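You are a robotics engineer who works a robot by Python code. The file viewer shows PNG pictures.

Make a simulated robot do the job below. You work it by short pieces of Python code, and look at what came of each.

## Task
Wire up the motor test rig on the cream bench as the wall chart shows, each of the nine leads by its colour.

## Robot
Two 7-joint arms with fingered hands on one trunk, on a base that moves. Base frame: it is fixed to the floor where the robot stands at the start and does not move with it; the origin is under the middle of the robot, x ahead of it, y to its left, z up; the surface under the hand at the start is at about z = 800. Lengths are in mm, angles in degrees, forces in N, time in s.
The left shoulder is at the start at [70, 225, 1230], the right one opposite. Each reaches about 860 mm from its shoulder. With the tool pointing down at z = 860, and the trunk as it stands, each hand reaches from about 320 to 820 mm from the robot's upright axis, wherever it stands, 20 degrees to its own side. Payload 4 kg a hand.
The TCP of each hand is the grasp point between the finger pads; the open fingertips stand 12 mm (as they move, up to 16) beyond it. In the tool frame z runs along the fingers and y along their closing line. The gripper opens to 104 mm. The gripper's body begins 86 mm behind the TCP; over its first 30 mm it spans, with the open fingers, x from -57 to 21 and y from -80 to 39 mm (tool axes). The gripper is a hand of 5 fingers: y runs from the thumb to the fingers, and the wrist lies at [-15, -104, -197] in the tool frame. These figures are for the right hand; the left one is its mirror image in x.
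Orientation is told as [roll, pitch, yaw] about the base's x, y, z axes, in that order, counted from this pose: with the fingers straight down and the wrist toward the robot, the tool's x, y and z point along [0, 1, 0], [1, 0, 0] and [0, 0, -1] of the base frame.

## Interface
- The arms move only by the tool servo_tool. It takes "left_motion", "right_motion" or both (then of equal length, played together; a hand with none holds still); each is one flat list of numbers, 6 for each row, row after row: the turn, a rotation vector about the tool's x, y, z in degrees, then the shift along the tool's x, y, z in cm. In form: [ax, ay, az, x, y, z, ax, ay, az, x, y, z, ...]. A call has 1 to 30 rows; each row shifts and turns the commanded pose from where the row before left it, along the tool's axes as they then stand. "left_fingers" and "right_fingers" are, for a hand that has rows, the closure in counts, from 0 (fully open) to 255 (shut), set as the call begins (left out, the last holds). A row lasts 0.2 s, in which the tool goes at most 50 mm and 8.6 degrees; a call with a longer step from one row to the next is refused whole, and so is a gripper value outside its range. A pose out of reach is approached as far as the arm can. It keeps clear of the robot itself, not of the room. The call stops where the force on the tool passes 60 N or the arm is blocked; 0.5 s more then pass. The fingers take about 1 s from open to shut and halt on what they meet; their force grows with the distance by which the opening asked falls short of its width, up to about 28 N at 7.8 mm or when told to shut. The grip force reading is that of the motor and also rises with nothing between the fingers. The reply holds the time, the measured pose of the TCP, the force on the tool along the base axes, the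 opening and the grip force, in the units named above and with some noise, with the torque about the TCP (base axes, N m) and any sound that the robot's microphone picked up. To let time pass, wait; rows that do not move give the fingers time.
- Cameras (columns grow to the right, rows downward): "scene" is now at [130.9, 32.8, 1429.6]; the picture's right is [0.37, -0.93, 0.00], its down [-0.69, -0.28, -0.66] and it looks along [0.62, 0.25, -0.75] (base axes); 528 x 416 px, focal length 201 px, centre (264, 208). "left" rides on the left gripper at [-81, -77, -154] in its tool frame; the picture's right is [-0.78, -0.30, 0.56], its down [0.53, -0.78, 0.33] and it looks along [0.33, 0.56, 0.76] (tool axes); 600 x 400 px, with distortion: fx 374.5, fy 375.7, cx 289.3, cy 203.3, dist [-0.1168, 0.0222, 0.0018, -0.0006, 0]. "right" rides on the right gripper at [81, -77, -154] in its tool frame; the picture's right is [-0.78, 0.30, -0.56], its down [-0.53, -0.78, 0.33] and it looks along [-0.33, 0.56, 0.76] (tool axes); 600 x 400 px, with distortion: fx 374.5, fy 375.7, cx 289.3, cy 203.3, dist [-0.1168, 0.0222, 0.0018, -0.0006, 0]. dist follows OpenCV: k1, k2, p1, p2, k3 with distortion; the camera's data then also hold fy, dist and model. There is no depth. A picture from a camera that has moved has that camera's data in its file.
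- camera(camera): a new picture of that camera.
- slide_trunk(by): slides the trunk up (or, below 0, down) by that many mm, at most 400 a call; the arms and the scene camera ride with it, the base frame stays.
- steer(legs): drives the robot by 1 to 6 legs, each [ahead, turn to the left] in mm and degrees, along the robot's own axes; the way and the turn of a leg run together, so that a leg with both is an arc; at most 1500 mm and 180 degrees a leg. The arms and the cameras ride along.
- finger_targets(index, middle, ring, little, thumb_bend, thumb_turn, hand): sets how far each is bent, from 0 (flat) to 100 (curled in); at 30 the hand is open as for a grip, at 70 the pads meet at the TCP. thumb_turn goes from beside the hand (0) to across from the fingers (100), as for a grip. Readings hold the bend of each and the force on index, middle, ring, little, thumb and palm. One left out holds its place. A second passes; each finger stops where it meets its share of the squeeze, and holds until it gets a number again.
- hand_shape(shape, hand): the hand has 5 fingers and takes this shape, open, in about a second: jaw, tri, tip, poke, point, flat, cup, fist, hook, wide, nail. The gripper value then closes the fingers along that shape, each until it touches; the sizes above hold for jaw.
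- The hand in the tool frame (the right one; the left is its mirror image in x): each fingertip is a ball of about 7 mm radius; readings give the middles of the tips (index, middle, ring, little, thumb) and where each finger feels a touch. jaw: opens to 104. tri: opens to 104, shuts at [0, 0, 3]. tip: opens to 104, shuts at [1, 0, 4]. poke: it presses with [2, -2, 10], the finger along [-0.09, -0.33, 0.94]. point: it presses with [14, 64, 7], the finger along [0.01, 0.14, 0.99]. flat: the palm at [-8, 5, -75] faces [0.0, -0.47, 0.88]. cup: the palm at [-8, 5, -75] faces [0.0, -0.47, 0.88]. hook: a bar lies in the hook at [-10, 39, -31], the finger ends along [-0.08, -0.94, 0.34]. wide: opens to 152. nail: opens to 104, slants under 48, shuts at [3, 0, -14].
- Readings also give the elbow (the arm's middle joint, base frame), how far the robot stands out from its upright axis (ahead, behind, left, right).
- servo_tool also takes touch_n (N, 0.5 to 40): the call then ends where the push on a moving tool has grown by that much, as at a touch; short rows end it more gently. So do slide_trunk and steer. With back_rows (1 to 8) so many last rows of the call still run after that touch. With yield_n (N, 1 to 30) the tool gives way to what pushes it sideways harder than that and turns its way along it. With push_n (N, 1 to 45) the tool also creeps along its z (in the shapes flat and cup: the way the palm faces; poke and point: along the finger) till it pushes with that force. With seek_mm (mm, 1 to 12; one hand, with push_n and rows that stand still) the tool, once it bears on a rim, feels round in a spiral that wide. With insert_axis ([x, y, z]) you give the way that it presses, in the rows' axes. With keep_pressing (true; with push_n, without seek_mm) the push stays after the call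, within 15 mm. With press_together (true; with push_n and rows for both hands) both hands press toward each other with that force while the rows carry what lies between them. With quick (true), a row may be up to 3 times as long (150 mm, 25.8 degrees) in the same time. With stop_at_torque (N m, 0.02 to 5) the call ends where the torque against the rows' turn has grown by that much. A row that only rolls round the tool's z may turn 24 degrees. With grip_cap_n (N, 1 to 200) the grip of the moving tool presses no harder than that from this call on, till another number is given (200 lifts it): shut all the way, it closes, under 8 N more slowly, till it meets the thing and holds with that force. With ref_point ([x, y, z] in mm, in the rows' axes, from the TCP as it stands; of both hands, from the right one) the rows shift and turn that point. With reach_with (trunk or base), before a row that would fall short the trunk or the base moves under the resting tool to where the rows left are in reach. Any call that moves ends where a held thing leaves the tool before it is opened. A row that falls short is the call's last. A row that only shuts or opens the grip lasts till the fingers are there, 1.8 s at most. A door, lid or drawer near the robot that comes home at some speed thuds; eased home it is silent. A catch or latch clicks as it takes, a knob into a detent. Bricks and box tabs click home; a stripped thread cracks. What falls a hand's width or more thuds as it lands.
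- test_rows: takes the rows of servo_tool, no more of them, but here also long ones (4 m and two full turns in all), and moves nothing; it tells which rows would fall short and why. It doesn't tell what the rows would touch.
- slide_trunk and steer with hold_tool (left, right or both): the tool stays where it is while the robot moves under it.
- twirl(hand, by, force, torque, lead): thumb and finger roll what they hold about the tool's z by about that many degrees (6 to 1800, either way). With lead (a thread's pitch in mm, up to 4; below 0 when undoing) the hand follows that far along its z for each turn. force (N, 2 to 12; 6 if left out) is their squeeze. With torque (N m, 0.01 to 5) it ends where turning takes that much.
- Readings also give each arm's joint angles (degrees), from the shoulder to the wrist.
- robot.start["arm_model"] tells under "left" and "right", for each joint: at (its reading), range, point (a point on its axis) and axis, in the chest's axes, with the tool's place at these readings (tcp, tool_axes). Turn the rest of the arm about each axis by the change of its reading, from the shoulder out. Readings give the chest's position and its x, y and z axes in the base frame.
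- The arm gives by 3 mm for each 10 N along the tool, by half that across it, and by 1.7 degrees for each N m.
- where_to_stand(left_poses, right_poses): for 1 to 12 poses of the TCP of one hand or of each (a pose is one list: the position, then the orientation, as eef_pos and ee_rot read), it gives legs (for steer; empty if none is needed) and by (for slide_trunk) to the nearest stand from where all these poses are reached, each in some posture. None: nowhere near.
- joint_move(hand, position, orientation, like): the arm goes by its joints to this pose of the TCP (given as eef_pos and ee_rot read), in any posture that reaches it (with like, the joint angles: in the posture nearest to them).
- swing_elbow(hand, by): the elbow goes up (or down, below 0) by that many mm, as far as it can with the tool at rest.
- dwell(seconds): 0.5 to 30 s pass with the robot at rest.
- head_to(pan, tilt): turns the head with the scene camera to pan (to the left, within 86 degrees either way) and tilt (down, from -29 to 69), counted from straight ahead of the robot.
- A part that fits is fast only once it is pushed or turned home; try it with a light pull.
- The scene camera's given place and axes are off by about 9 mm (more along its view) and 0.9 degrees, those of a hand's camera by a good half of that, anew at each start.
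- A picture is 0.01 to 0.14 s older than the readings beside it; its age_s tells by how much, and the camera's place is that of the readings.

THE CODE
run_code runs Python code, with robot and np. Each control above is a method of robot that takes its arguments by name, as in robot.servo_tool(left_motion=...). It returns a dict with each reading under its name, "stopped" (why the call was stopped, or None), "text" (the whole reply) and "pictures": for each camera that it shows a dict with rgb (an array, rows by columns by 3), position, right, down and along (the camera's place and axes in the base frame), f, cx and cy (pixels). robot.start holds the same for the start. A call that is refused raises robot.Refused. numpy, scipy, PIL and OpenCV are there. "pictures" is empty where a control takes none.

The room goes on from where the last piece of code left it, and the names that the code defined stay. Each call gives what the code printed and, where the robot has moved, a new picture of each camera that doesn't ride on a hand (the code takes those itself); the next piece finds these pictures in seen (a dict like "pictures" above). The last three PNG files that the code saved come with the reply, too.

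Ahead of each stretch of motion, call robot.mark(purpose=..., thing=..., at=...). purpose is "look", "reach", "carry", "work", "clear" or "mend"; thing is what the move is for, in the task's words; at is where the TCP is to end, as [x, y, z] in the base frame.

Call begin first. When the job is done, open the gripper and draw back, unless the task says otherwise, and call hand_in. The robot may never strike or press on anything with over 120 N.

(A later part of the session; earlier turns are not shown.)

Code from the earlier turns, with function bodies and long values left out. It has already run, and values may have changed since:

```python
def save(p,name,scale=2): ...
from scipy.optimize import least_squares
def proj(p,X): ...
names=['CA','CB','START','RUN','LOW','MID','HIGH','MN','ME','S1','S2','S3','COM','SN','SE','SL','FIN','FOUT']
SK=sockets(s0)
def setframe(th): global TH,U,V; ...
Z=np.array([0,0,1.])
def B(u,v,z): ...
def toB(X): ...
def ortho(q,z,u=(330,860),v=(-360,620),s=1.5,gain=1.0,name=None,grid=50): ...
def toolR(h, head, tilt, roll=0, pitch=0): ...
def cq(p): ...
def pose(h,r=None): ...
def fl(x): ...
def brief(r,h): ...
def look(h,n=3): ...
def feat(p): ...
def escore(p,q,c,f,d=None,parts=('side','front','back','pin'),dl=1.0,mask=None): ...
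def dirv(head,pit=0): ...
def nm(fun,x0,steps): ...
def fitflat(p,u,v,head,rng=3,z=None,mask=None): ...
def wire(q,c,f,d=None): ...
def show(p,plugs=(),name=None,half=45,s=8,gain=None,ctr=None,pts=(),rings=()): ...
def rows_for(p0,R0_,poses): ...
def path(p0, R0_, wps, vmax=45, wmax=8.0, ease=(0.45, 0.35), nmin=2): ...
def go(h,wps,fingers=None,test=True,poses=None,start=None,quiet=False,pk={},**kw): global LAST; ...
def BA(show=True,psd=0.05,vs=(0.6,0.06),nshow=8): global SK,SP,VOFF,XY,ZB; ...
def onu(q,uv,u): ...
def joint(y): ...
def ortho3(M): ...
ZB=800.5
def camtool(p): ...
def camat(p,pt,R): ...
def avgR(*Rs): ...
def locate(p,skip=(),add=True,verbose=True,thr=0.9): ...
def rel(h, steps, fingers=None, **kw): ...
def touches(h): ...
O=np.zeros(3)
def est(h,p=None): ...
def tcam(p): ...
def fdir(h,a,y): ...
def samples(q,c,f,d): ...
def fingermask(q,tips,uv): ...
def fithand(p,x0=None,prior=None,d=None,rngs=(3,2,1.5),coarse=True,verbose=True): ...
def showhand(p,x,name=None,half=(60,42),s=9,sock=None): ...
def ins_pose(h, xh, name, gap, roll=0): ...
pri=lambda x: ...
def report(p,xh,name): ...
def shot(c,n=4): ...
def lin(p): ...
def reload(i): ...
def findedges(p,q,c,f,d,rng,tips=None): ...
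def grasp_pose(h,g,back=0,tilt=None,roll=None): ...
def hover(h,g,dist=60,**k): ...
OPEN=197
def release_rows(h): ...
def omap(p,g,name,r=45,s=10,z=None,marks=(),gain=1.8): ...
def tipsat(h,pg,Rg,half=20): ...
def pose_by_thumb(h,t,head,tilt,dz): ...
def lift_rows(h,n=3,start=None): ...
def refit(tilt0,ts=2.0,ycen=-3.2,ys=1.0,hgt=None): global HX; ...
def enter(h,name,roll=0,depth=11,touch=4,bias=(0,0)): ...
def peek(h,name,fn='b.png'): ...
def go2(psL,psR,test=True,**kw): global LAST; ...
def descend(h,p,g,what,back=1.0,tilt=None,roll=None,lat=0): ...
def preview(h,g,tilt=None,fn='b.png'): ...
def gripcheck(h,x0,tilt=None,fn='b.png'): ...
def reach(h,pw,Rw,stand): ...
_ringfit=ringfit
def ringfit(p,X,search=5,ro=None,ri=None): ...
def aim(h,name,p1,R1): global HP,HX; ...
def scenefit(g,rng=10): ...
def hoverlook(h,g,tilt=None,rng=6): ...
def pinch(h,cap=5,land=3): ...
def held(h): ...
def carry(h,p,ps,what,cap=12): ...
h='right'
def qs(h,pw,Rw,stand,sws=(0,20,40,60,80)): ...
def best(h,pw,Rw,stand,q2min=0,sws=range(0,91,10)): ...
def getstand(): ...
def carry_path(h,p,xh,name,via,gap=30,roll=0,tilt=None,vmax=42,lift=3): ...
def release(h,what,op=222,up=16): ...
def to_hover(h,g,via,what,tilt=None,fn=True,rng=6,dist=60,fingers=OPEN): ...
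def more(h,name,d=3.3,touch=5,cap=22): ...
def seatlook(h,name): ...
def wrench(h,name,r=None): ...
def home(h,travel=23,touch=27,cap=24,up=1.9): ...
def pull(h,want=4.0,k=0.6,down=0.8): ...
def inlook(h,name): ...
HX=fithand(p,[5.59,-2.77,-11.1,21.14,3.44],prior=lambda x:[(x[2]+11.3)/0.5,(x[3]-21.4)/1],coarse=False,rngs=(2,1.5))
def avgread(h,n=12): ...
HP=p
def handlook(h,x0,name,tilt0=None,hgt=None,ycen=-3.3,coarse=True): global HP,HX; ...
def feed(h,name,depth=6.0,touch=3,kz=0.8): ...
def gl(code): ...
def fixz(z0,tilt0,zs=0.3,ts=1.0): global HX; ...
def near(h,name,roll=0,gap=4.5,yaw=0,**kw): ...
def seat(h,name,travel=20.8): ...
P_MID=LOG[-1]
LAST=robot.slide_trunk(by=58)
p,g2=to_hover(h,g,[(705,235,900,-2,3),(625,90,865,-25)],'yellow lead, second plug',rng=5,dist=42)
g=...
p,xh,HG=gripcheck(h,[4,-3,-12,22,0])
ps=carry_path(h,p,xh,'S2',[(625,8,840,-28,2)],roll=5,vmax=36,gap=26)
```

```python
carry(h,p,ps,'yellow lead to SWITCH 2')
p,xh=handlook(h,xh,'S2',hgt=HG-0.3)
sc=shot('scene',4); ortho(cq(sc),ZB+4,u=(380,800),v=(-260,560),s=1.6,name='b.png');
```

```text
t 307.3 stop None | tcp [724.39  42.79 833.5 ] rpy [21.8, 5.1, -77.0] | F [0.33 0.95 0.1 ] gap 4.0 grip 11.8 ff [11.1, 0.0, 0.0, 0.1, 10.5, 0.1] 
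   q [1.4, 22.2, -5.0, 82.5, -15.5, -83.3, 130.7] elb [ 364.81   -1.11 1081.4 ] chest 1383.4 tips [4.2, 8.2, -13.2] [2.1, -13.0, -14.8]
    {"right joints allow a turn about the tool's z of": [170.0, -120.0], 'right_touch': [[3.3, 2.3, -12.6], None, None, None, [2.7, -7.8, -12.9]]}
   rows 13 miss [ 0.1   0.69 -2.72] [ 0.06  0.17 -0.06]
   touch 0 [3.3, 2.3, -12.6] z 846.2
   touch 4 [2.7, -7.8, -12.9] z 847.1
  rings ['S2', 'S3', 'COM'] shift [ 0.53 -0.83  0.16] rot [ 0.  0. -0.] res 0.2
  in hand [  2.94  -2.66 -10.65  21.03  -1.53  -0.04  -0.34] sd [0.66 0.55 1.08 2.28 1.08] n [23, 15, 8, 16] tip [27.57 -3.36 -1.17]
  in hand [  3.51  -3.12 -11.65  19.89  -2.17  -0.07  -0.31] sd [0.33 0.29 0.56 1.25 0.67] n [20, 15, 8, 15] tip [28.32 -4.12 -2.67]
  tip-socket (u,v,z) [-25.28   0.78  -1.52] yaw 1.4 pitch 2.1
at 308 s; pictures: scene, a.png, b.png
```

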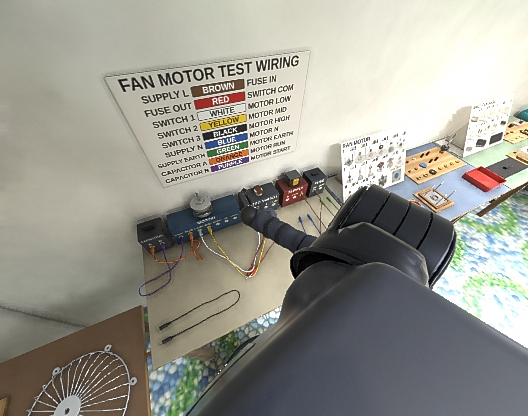

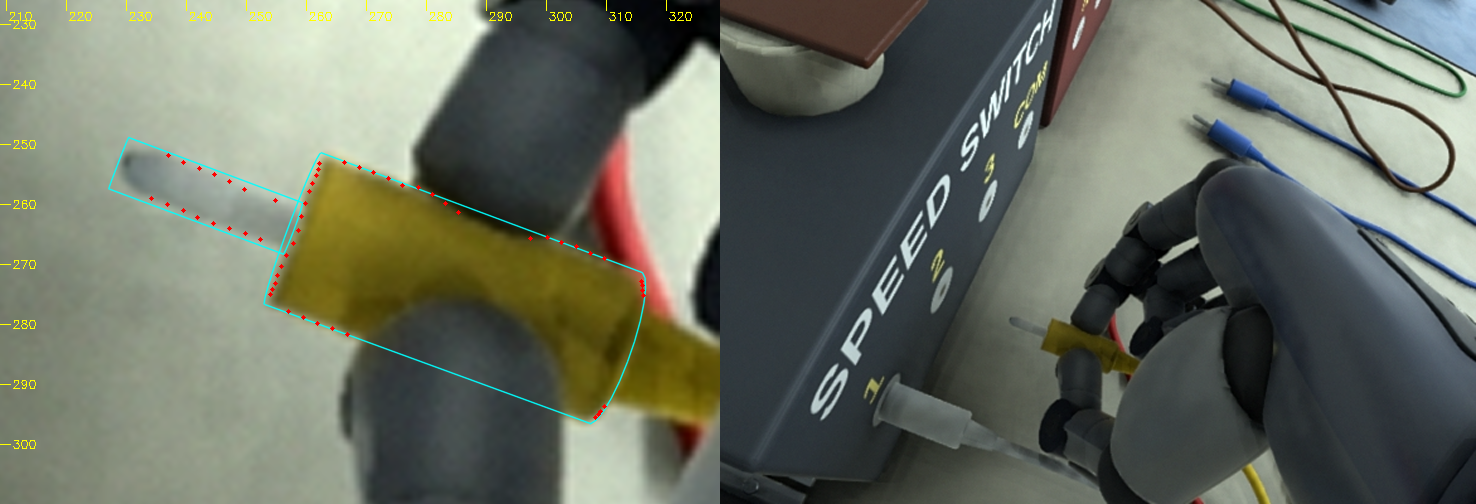

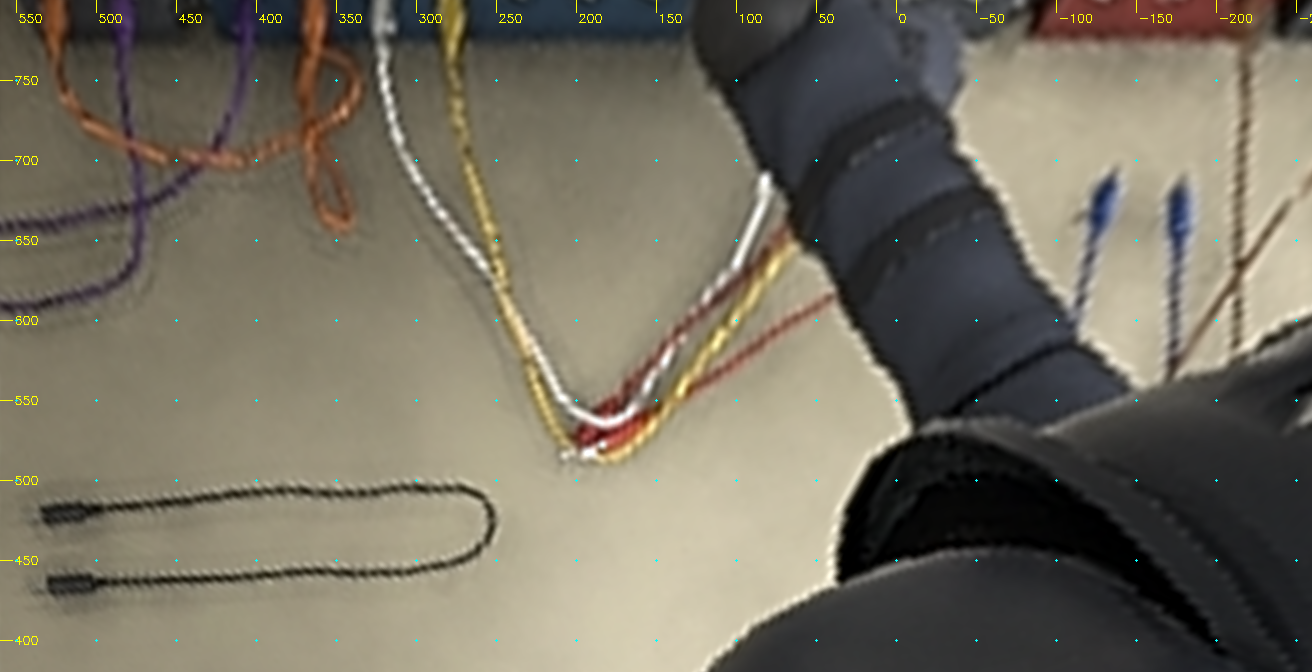

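```python
def aim(h,name,p1,R1,w=0.72):
    global HP,HX
    p=look(h,5); pm,Rm=locate(p,skip=names); dr=toB(pm-p1)
    pm=(pm*w+p1*(1-w)); Rm=avgR(Rm,Rm,R1); q=camat(p,pm,Rm)
    o=_ringfit(q,SK[name],3); sh=np.zeros(3)
    if o and o[1]>0.6:
        f=lambda x:np.r_[x/0.6,(proj(cq(camat(p,pm+x,Rm)),SK[name])-o[0])/0.4]; sh=least_squares(f,np.zeros(3)).x
    print('  readings-commanded',dr,'ring',None if o is None else (o[2],round(o[1],2)),'shift',toB(sh))
    pt=pm+sh; q=camat(p,pt,Rm)
    for k in('position','right','down','along'): p[k]=q[k]
    p['est']=(pt,Rm); X0=HX.copy(); s=1 if h=='right' else -1; t=np.radians(X0[3]); hg=lambda x:s*x[0]*np.sin(t)-x[2]*np.cos(t)
    xh=fithand(p,X0,prior=lambda x:[(hg(x)-hg(X0))/0.25,(x[3]-X0[3])/0.5],coarse=False,rngs=(3,2,1.5)); HP,HX=p,xh
    d=report(p,xh,name)
    show(p,[(pt+Rm@xh[:3],Rm@fdir(h,xh[3],xh[4]))],'b.png',ctr=(262 if h=='right' else 316,262),half=(62,42),rings=[SK[name]],s=8,gain=2.2); return d
fixz(-12.1,21.5,0.25,0.6)
robot.mark(purpose='work',thing='yellow lead into SWITCH 2',at=fl(ins_pose(h,HX,'S2',-13.6,5)[0]))
d=near(h,'S2',roll=5)
```

```text
in hand [  3.54  -3.28 -11.95  21.18  -1.54  -0.09  -0.35] sd [0.14 0.15 0.24 0.57 0.48] n [21, 15, 8, 16] tip [28.15 -3.99 -2.41]
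t 308.8 stop None | tcp [745.45  41.39 837.1 ] rpy [20.8, 4.6, -78.1] | F [-0.22 -0.46 -0.3 ] gap 3.6 grip 12.1 ff [11.1, 0.1, 0.0, 0.1, 9.9, 0.0] 
   q [5.7, 22.0, -5.0, 77.9, -15.2, -83.6, 129.4] elb [ 382.81    9.04 1080.4 ] chest 1383.4 tips [4.2, 8.2, -13.2] [2.4, -12.3, -16.2]
    {"right joints allow a turn about the tool's z of": [160.0, -360.0], 'right_touch': [[2.5, 2.9, -11.6], None, None, None, [2.5, -7.1, -12.9]]}
  readings-commanded [-0.8   0.57  0.02] ring (array([-0.03, -0.64]), np.float64(0.86)) shift [-0.1   0.22 -0.08]
  in hand [  3.58  -3.37 -11.84  21.06  -1.58  -0.12  -0.35] sd [0.12 0.13 0.22 0.47 0.45] n [25, 15, 8, 16] tip [28.21 -4.1  -2.35]
  tip-socket (u,v,z) [-5.05  0.77 -0.18] yaw -0.0 pitch -0.1
at 309 s; pictures: scene, b.png
```

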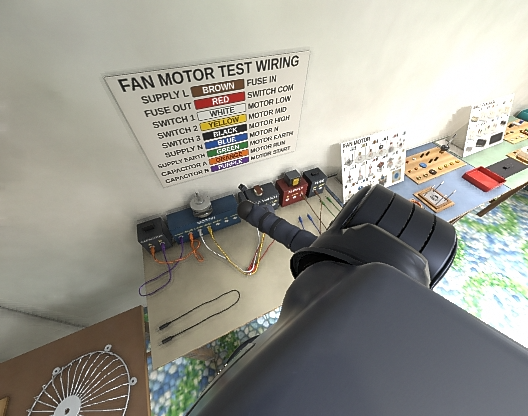

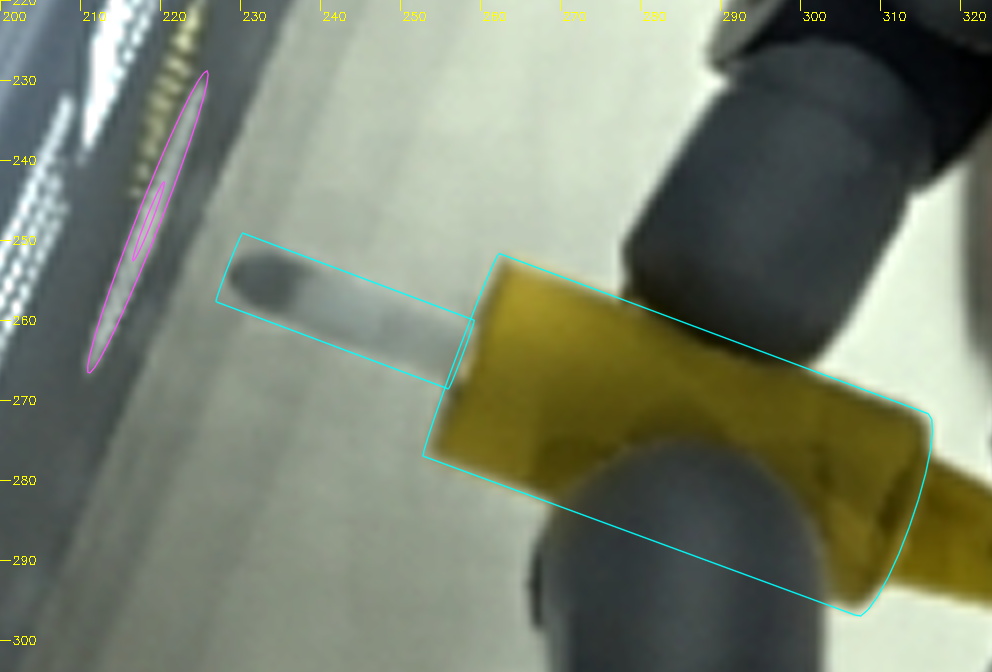

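```python
dd,slip=feed(h,'S2',touch=2.8,kz=1.0)
```

```text
tip-socket (u,v,z) [-5.05  0.77 -0.18] yaw -0.0 pitch -0.1
t 310.8 stop stopped in row 7 (right hand): the force on the tool changed by as much as was asked; the commanded pose now lies on the row's line, as far along as the tool got | tcp [749.21  41.61 836.8 ] rpy [20.9, 4.6, -78.0] | F [-1.23 -0.42  0.7 ] gap 3.5 grip 12.5 ff [10.9, 0.0, 0.0, 0.0, 10.1, 0.0] 
   q [6.5, 22.0, -4.9, 76.8, -15.3, -83.1, 129.1] elb [ 388.75   12.74 1080.4 ] chest 1383.4 tips [4.2, 8.2, -13.2] [2.9, -13.1, -15.1]
    {"right joints allow a turn about the tool's z of": [160.0, -360.0], 'stopped in row 7 (right hand)': "the force on the tool changed by as much as was asked; the commanded pose now lies on the row's line, as far along as the tool got", 'right_touch': [[2.3, 2.9, -10.7], None, None, None, [2.2, -7.7, -11.6]]}
   rows 8 miss [-7.29  0.99 -0.48] [ 0.02 -0.1   0.09]
   touch 0 [2.3, 2.9, -10.7] z 847.3
   touch 4 [2.2, -7.7, -11.6] z 849.0
  F [-1.23 -0.42  0.7 ] T about TCP [-0.03 -0.02 -0.04] about the pin [-0.03  0.01 -0.03] tcp-socket [-26.28  -1.88 -12.39]
  in hand [  3.59  -3.49 -11.48  20.58   0.59  -0.11  -0.36] sd [0.23 0.22 0.42 0.88 0.54] n [25, 15, 8, 16] tip [28.3  -3.22 -2.2 ]
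  tip-socket (u,v,z) [-0.27 -0.85 -0.44] yaw -2.2 pitch 0.3
  slip in hand -0.1
at 311 s; pictures: scene, b.png
```

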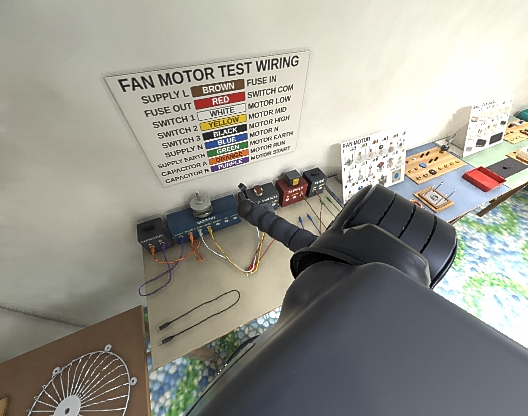

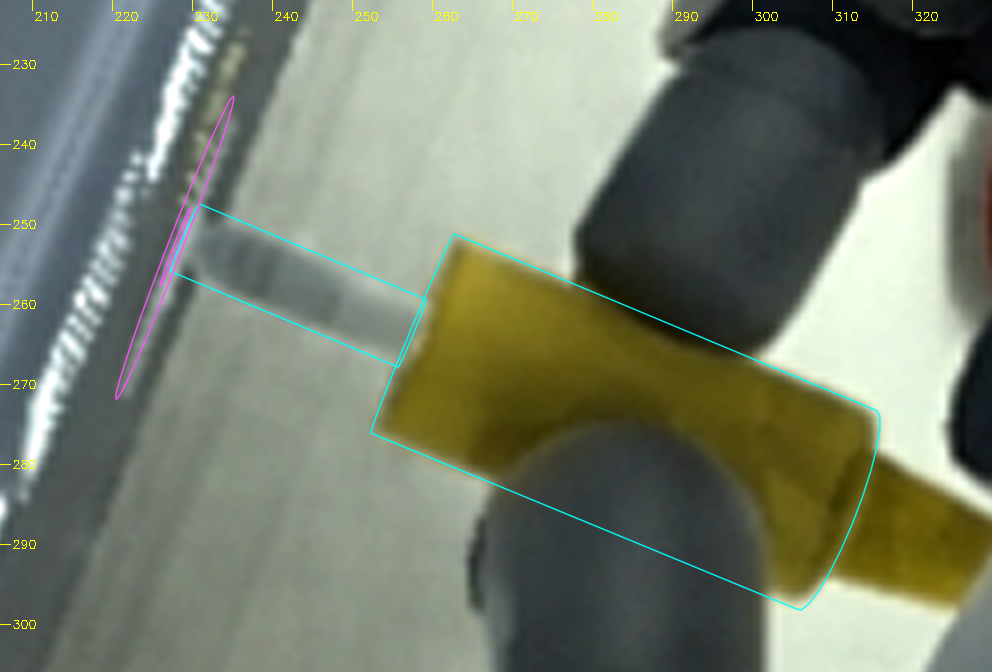

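```python
R=pose(h)[1]
r=rel(h,[(O,O)]*5,push_n=3.5,insert_axis=fl(R.T@U)); touches(h); print(toB(r[h+'_mean force'])); wrench(h,'S2'); dd,slip=inlook(h,'S2')
```

```text
t 311.9 stop None | tcp [749.55  41.73 836.9 ] rpy [20.9, 4.6, -78.1] | F [-2.08 -0.52 -0.3 ] gap 3.5 grip 12.3 ff [10.7, 0.0, 0.0, 0.0, 10.0, 0.1] 
   q [6.7, 22.0, -4.9, 76.6, -15.3, -83.1, 129.1] elb [ 388.89   13.74 1082.7 ] chest 1383.4 tips [4.2, 8.2, -13.2] [2.9, -13.1, -15.1]
    {"right joints allow a turn about the tool's z of": [150.0, -360.0], 'left_mean force': [0.05, -0.01, 0.25], 'right_mean force': [-2.63, -0.42, -0.17], 'right_touch': [[3.0, 3.0, -10.9], None, None, None, [2.5, -8.1, -12.1]]}
   rows 5 miss [0.34 0.12 0.1 ] [ 0.   0.  -0.1]
   touch 0 [3.0, 3.0, -10.9] z 847.9
   touch 4 [2.5, -8.1, -12.1] z 849.7
[-2.65  0.21 -0.17]
  F [-2.08 -0.52 -0.3 ] T about TCP [ 0.01 -0.05 -0.02] about the pin [ 0.   -0.04 -0.01] tcp-socket [-25.94  -1.76 -12.29]
  in hand [  3.33  -3.5  -11.47  20.62   0.75  -0.1   -0.38] sd [0.23 0.22 0.42 0.89 0.55] n [24, 15, 8, 16] tip [28.04 -3.15 -2.18]
  tip-socket (u,v,z) [-0.19 -0.84 -0.5 ] yaw -2.5 pitch 0.2
  slip in hand 0.1
at 312 s; pictures: scene, b.png
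```

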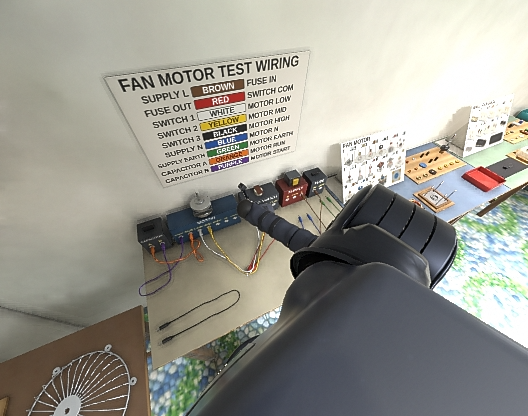

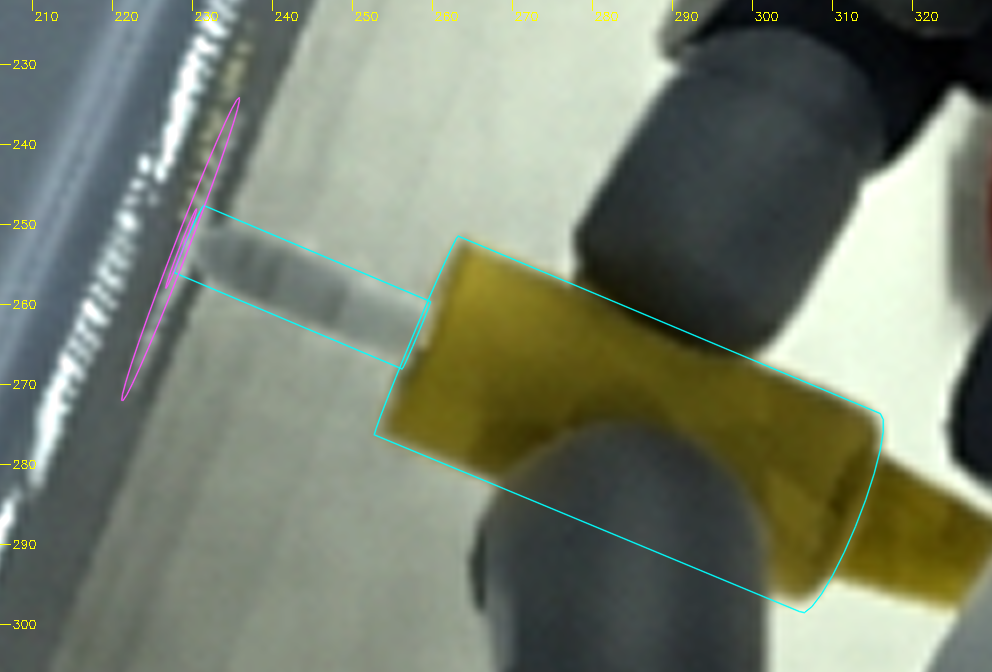

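```python
R=pose(h)[1]
r=rel(h,[(Z*0.45+V*0.3,O)]*5+[(O,O)],push_n=2,insert_axis=fl(R.T@U)); touches(h); wrench(h,'S2'); dd,slip=inlook(h,'S2')
```

```text
t 313.3 stop None | tcp [752.05  41.43 838.2 ] rpy [20.8, 4.6, -78.0] | F [ 0.41  0.   -1.2 ] gap 3.4 grip 12.0 ff [10.6, 0.1, 0.1, 0.1, 10.5, 0.0] 
   q [6.8, 22.0, -4.8, 76.9, -15.3, -83.6, 128.8] elb [ 390.2    13.63 1081.6 ] chest 1383.4 tips [4.2, 8.2, -13.2] [2.9, -13.1, -15.1]
    {"right joints allow a turn about the tool's z of": [160.0, -360.0], 'right_touch': [[2.8, 3.2, -10.0], None, None, None, [3.3, -8.2, -12.9]]}
   rows 6 miss [ 2.5  -1.8  -0.95] [-0.02  0.1   0.11]
   touch 0 [2.8, 3.2, -10.0] z 848.3
   touch 4 [3.3, -8.2, -12.9] z 852.0
  F [ 0.41  0.   -1.2 ] T about TCP [-0.02 -0.01  0.01] about the pin [-0.02 -0.04  0.01] tcp-socket [-23.44  -2.05 -10.99]
  in hand [  3.73  -3.62 -11.42  20.53  -0.51  -0.11  -0.31] sd [0.23 0.22 0.42 0.87 0.53] n [25, 15, 8, 16] tip [28.45 -3.86 -2.17]
  tip-socket (u,v,z) [1.83 0.68 1.69] yaw -1.1 pitch 0.3
  slip in hand -0.3
at 313 s; pictures: scene, b.png
```

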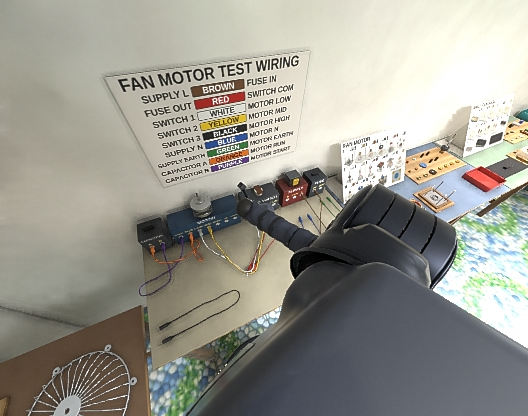

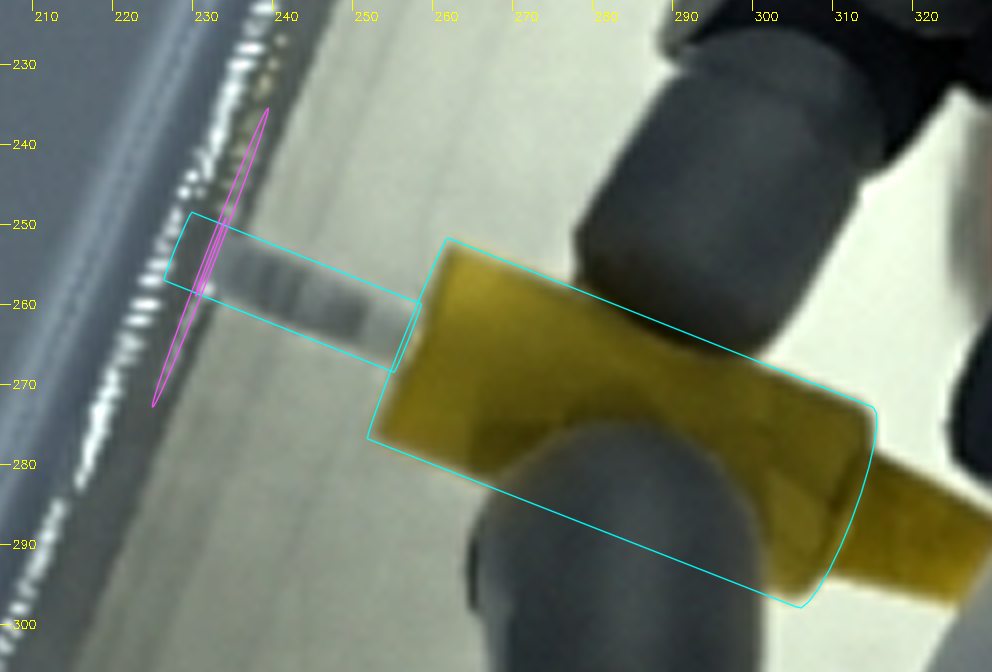

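```python
r=rel(h,[(U*1.3-Z*0.3,O)]*2,touch_n=4,quiet=True); dd,slip=inlook(h,'S2')
if dd[0]>2.5: ok=seat(h,'S2',21); print(ok)
```

```text
in hand [  3.41  -3.48 -11.32  20.08  -0.53  -0.08  -0.3 ] sd [0.23 0.23 0.43 0.88 0.55] n [21, 15, 8, 15] tip [28.21 -3.72 -2.26]
  tip-socket (u,v,z) [2.85 0.57 1.26] yaw -1.2 pitch 0.8
  slip in hand -0.0
  grip 23.9
   touch 0 [1.8, 2.1, -8.7] z 847.1
   touch 4 [3.2, -7.3, -10.9] z 850.4
  F [-4.05 -0.15  0.2 ] T about TCP [ 0.03 -0.06  0.04] about the pin [ 0.03 -0.01  0.04] tcp-socket [-20.    -1.86 -10.69]
t 317.0 stop None | tcp [766.62  41.71 839.3 ] rpy [20.7, 4.7, -78.2] | F [-18.78   0.64   0.6 ] gap 3.0 grip 24.2 ff [24.8, 0.0, 0.0, 0.0, 25.7, 0.0] 
   q [10.7, 21.8, -5.0, 71.9, -15.2, -82.2, 127.9] elb [ 406.66   22.09 1083.1 ] chest 1384.3 tips [3.7, 7.6, -13.4] [-1.5, -12.0, -16.2]
    {"right joints allow a turn about the tool's z of": [120.0, -360.0], 'heard': 'snap', 'right_touch': [[0.6, 2.4, -8.9], None, None, None, [0.8, -8.4, -11.5]]}
   rows 10 miss [-9.87  0.08 -1.1 ] [ 0.08  0.12 -0.09]
   touch 0 [0.6, 2.4, -8.9] z 847.6
   touch 4 [0.8, -8.4, -11.5] z 851.0
  F [-18.78   0.64   0.6 ] T about TCP [ 0.   -0.21 -0.04] about the pin [ 0.01 -0.01 -0.08] tcp-socket [-8.86 -1.78 -9.89]
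t 318.4 stop None | tcp [765.03  43.22 838.5 ] rpy [21.1, 4.7, -78.0] | F [ 2.97 -0.92 -0.2 ] gap 2.6 grip 24.1 ff [24.5, 0.0, 0.0, 0.0, 23.5, 0.0] 
   q [9.2, 21.7, -4.6, 73.9, -15.5, -82.4, 128.1] elb [ 404.31   18.75 1084.4 ] chest 1384.5 tips [3.9, 8.2, -12.8] [1.0, -12.5, -14.8]
    {"right joints allow a turn about the tool's z of": [140.0, -360.0], 'left_mean force': [-0.3, 0.06, -0.13], 'right_mean force': [3.34, -0.14, 0.91], 'right_touch': [[3.6, 3.2, -8.6], None, None, None, [1.7, -8.1, -10.5]]}
   rows 6 miss [12.76  1.52  0.  ] [ 0.08 -0.39  0.17]
  pull 3.2 N
True
at 318 s; pictures: scene, b.png, a.png
```

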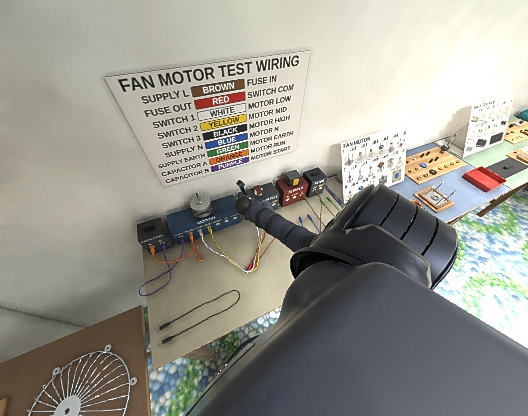

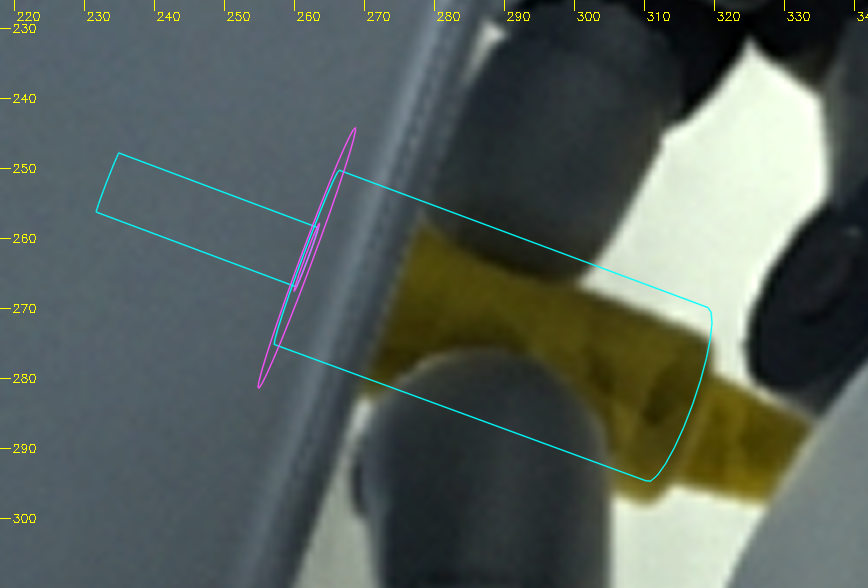

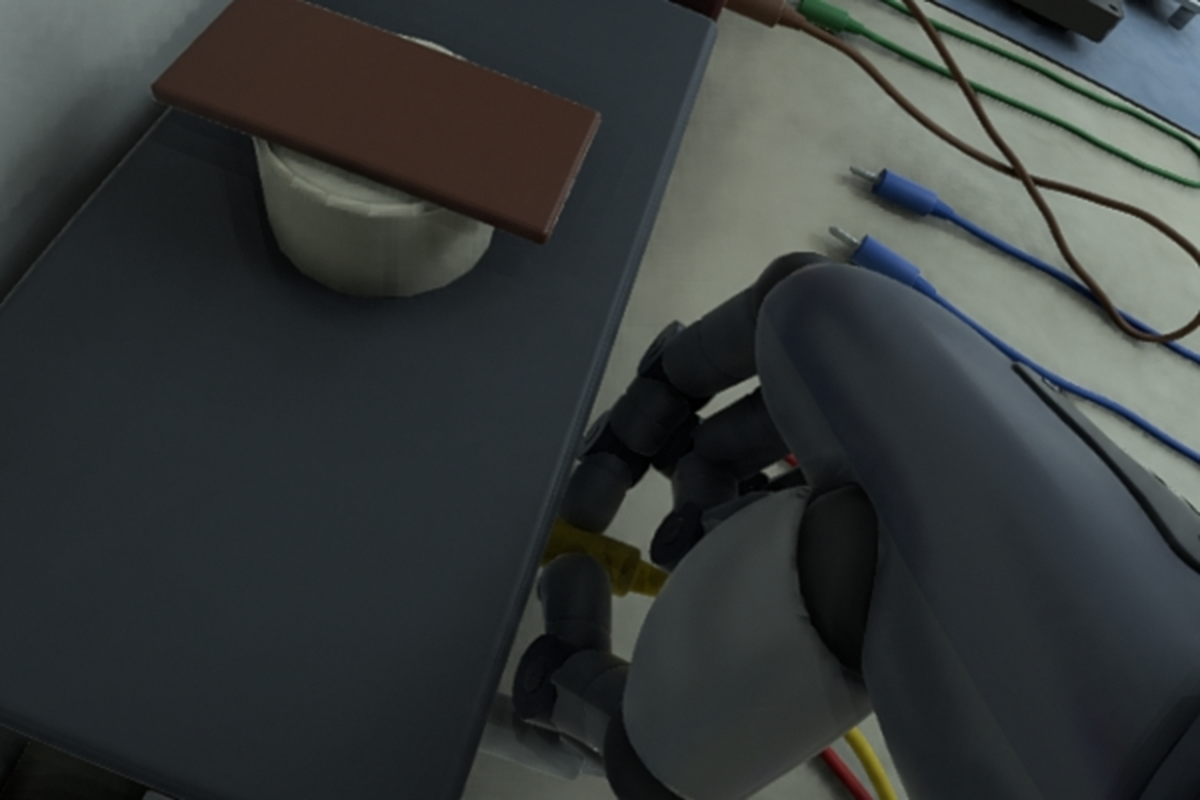

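```python
release(h,'yellow lead at SWITCH 2')
sc=shot('scene',6); ortho(cq(sc),ZB+5,u=(470,720),v=(-20,300),s=4,name='c.png')
ph,Rh=hover(h,(520,185,95),85)
robot.mark(purpose='reach',thing='black lead, first plug',at=fl(grasp_pose(h,(435,516,92))[0]))
r=go(h,[(B(712,45,888),toolR(h,6,22,3)),(B(600,100,892),toolR(h,52,22)),(ph,Rh)],pk=dict(ease=(0.45,0.4)),fingers=OPEN)
p=look(h,5); locate(p); save(p,'b.png',2); omap(p,(535,175),'a.png',r=65,s=7,z=ZB+5,gain=1.6);
```

```text
t 319.8 stop None | tcp [760.08  43.6  854.  ] rpy [20.8, 4.8, -77.8] | F [ 0.07 -0.12  0.6 ] gap 15.1 grip 0.1 ff [0.1, 0.0, 0.1, 0.1, 0.0, 0.1] 
   q [8.0, 22.0, -3.9, 78.2, -15.2, -85.4, 126.9] elb [ 396.93   12.51 1084.7 ] chest 1384.5 tips [2.9, 15.2, -14.1] [2.3, -14.5, -14.8]
    {"right joints allow a turn about the tool's z of": [150.0, -360.0]}
   rows 4 miss [-2.24  0.38 -0.5 ] [0.04 0.31 0.22]
t 323.2 stop None | tcp [523.59 155.07 876.6 ] rpy [21.9, -0.3, 18.6] | F [ 0.44 -0.72 -0.4 ] gap 22.9 grip 0.0 ff [0.1, 0.1, 0.0, 0.1, 0.1, 0.1] 
   q [-34.2, 55.3, -23.4, 118.6, -17.8, -34.4, 101.1] elb [ 314.94 -184.72 1214.  ] chest 1384.4 tips [2.3, 19.3, -13.4] [2.0, -19.8, -15.1]
    {"right joints allow a turn about the tool's z of": [130.0, -300.0]}
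   rows 15 miss [ 0.48 -1.18  2.22] [ 0.   -0.32 -0.03]
  rings ['HIGH', 'MN', 'ME', 'S3', 'COM'] shift [-0.74 -0.81 -0.51] rot [-0.06  0.02 -0.02] res 0.18
at 323 s; pictures: scene, c.png, b.png, a.png
```

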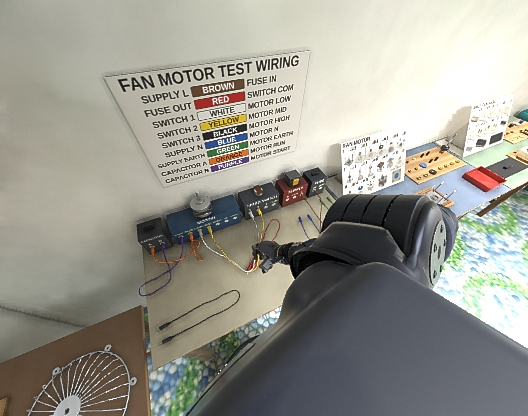

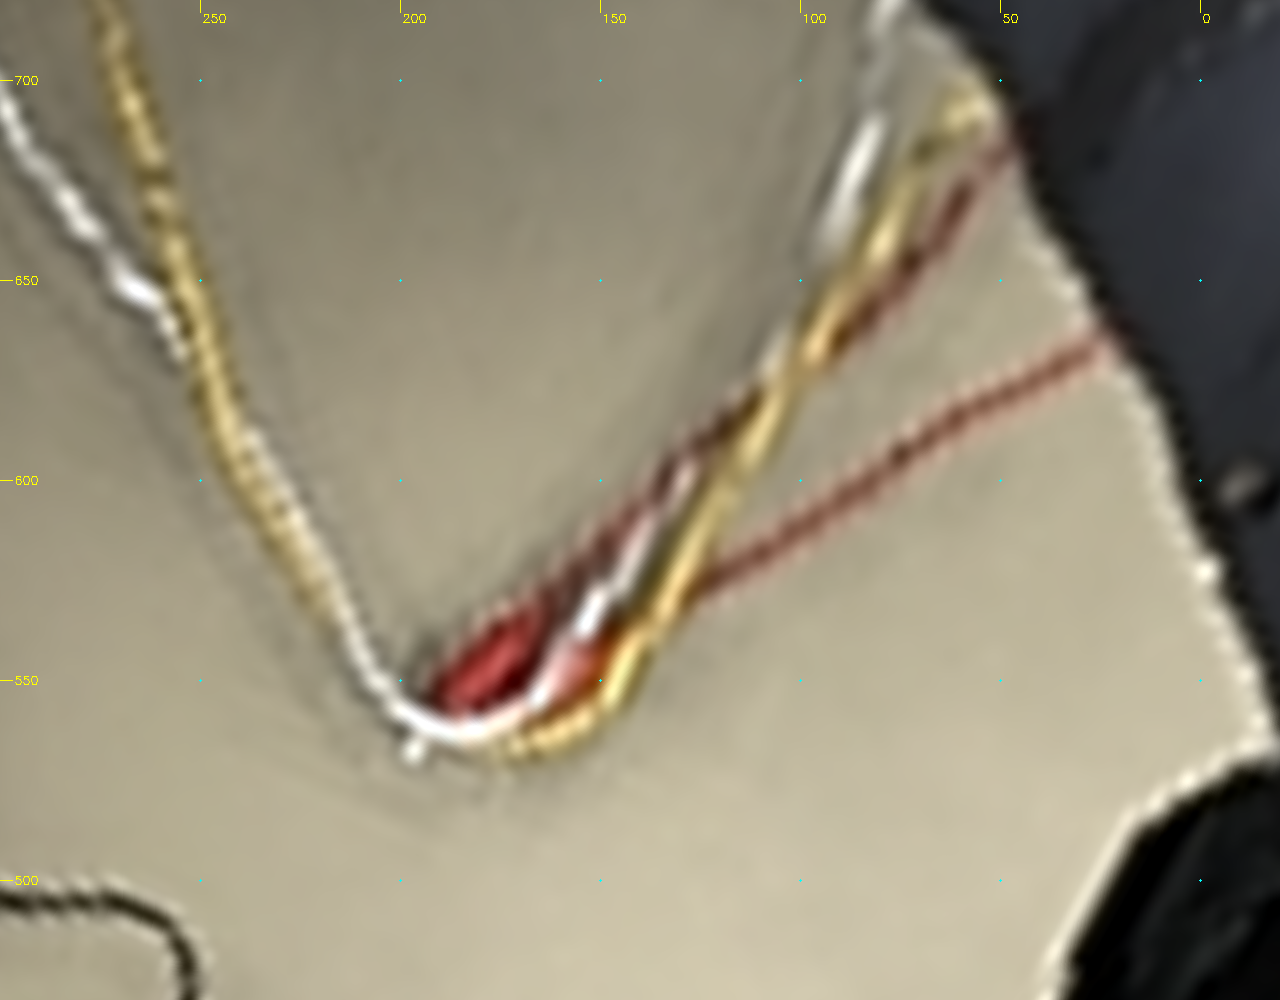

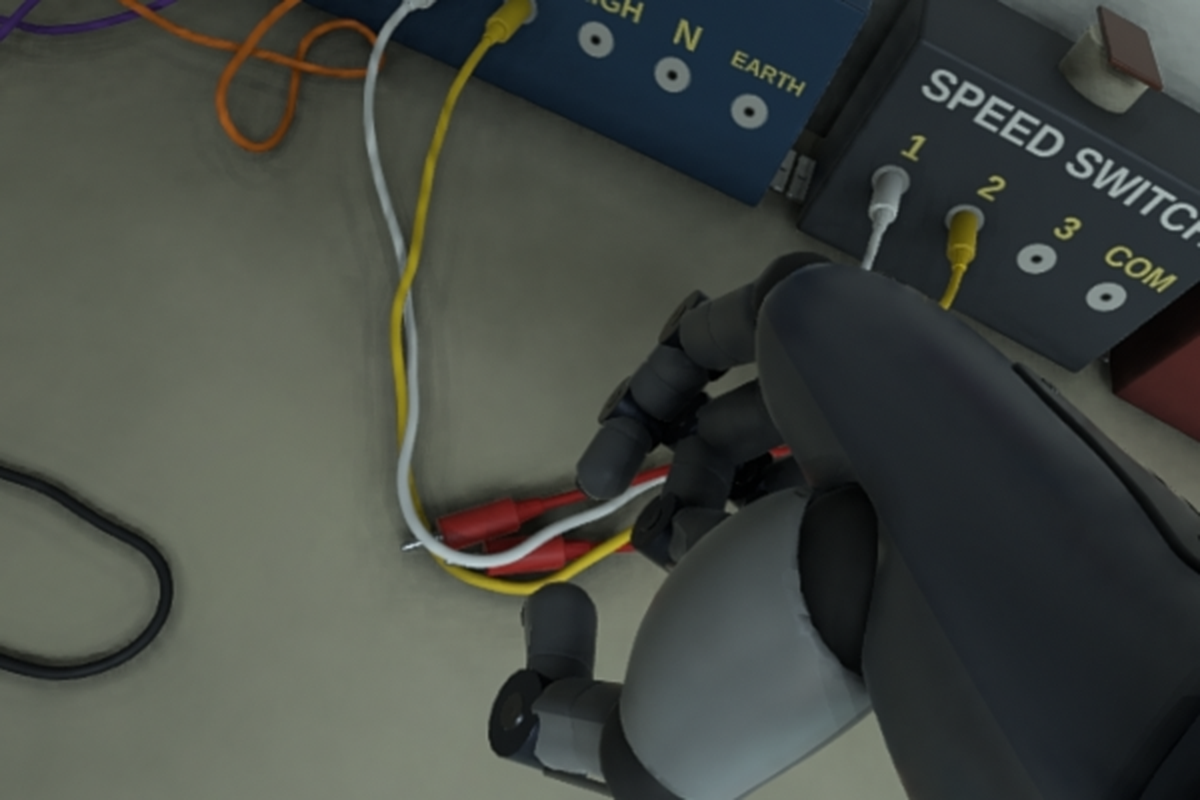

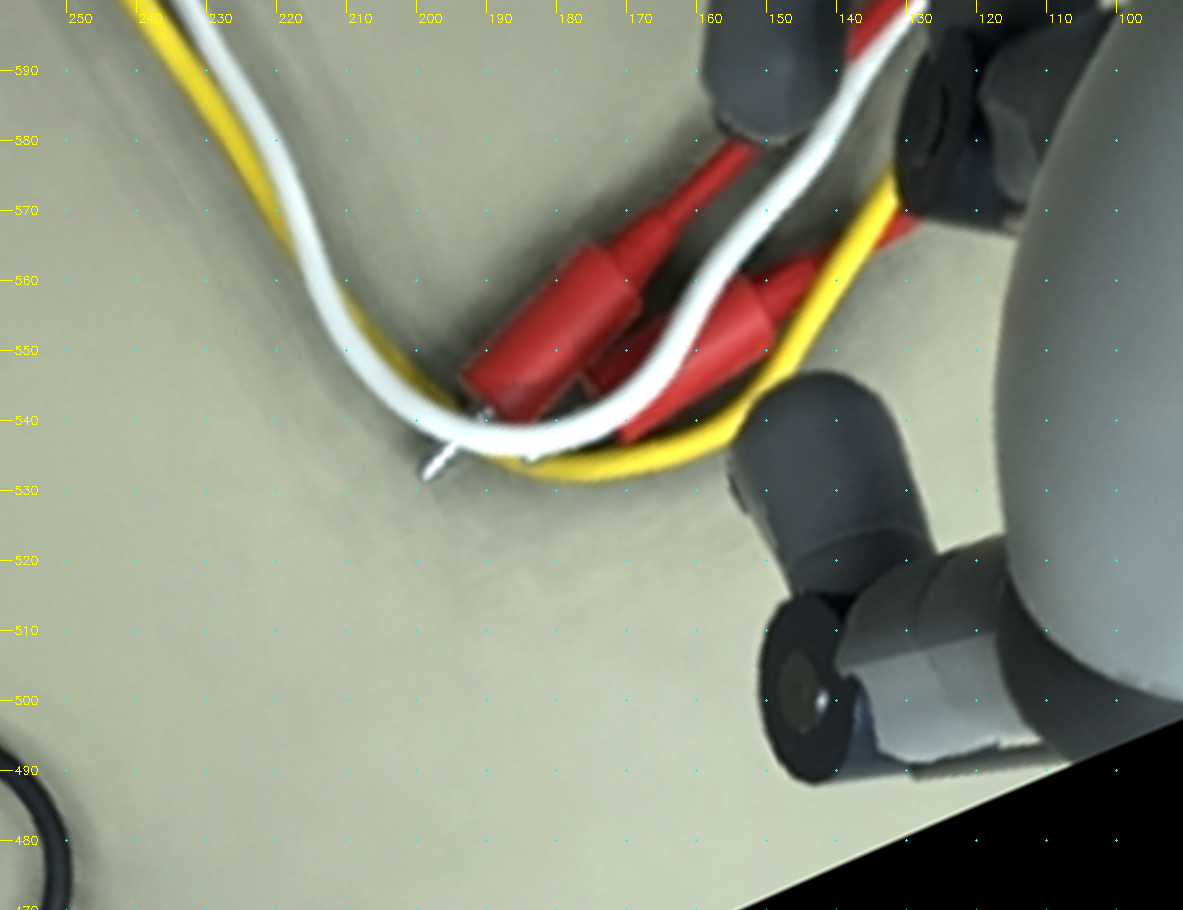

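```python
sc=shot('scene',8); ortho(cq(sc),ZB+2,u=(380,800),v=(-360,260),s=2.2,name='a.png')
ortho(cq(P_MID),ZB+2,u=(520,780),v=(-160,160),s=3.5,name='b.png',gain=1.5,grid=20);
```

```text
at 323 s; pictures: a.png, b.png
```

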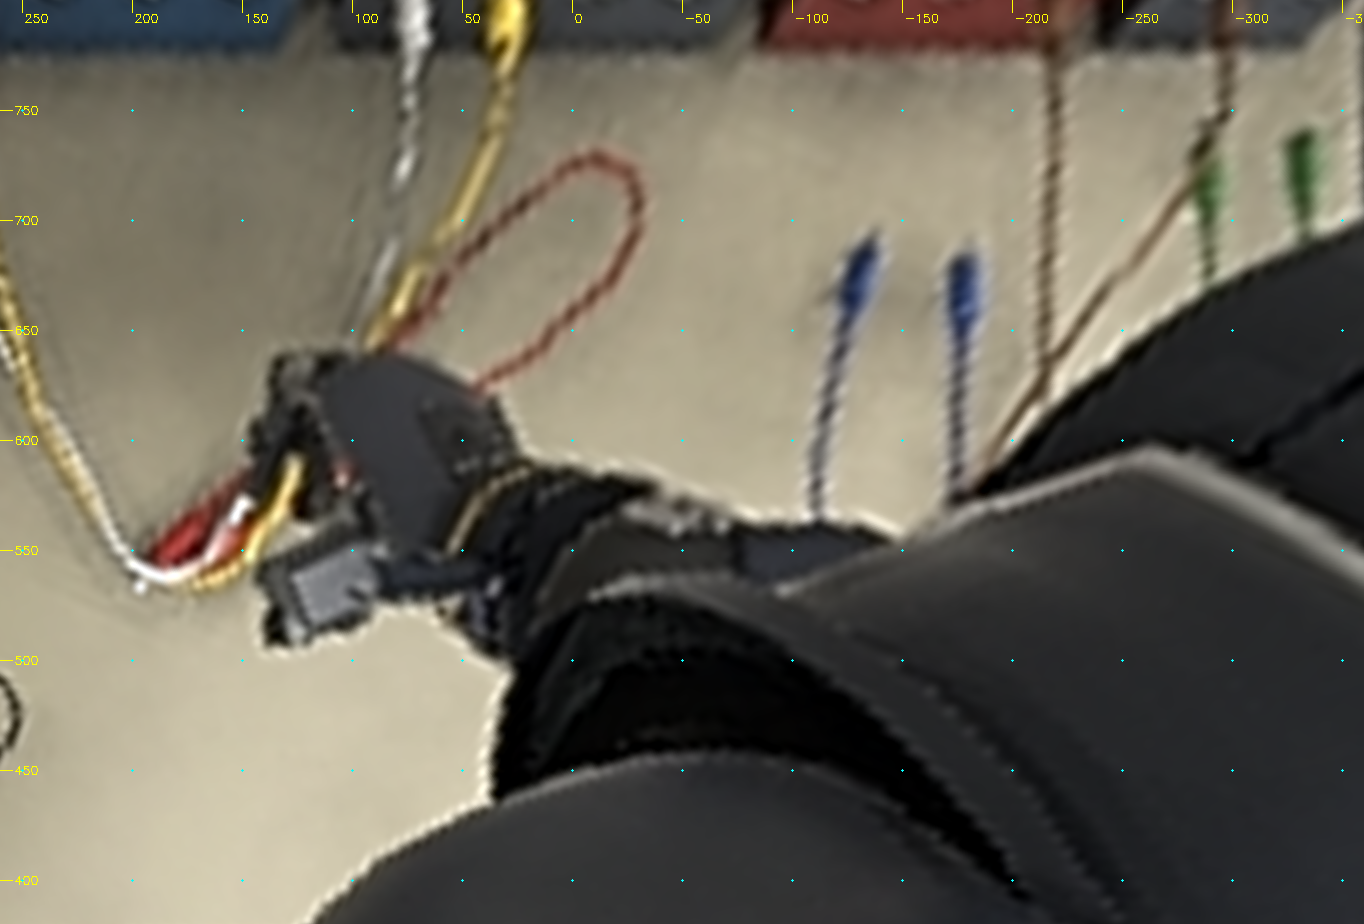

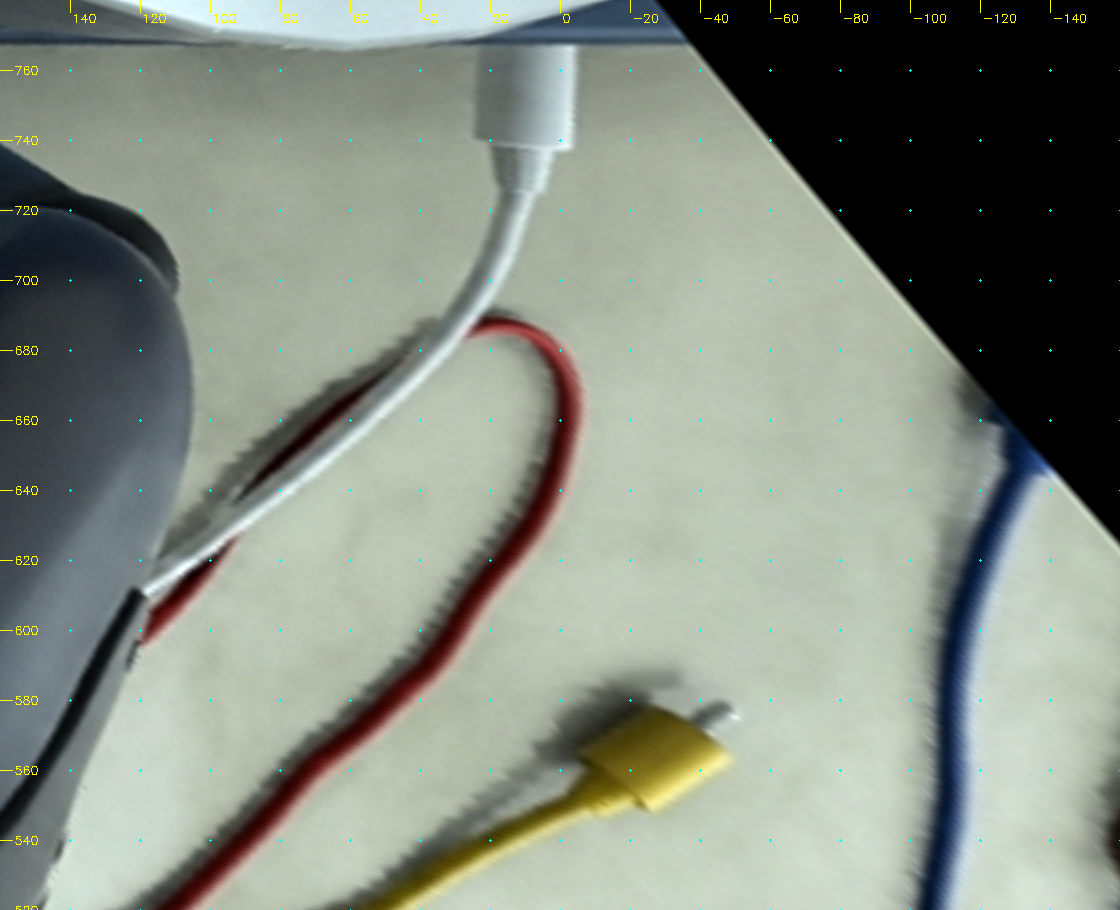

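```python
g=(716,-28,22); ph,Rh=hover(h,g,52)
robot.mark(purpose='mend',thing='red lead, trapped under white and yellow',at=fl(grasp_pose(h,g)[0]))
r=go(h,[(B(615,30,880),toolR(h,55,22)),(ph,Rh)],pk=dict(ease=(0.45,0.35)))
p=look(h,4); locate(p); save(p,'b.png',2); omap(p,g,'a.png',r=55,s=7,z=ZB+2,gain=1.6,marks=tipsat(h,*grasp_pose(h,g,0)));
```

```text
t 325.9 stop None | tcp [701.77 -33.94 842.7 ] rpy [21.8, 0.2, -54.4] | F [-0.34  0.29  0.2 ] gap 22.9 grip 0.1 ff [0.1, 0.0, 0.1, 0.1, 0.0, 0.0] 
   q [-16.0, 38.8, -5.3, 91.8, -7.6, -65.4, 123.3] elb [ 325.45 -110.41 1130.2 ] chest 1384.8 tips [2.3, 19.3, -13.4] [2.0, -19.8, -15.1]
    {"right joints allow a turn about the tool's z of": [190.0, -80.0]}
   rows 11 miss [ 0.89  0.82 -1.08] [ 0.05  0.28 -0.03]
  rings ['S3', 'COM', 'SN', 'SE', 'FOUT'] shift [ 0.43 -0.41 -0.13] rot [ 0.01  0.01 -0.01] res 0.23
at 326 s; pictures: scene, b.png, a.png
```

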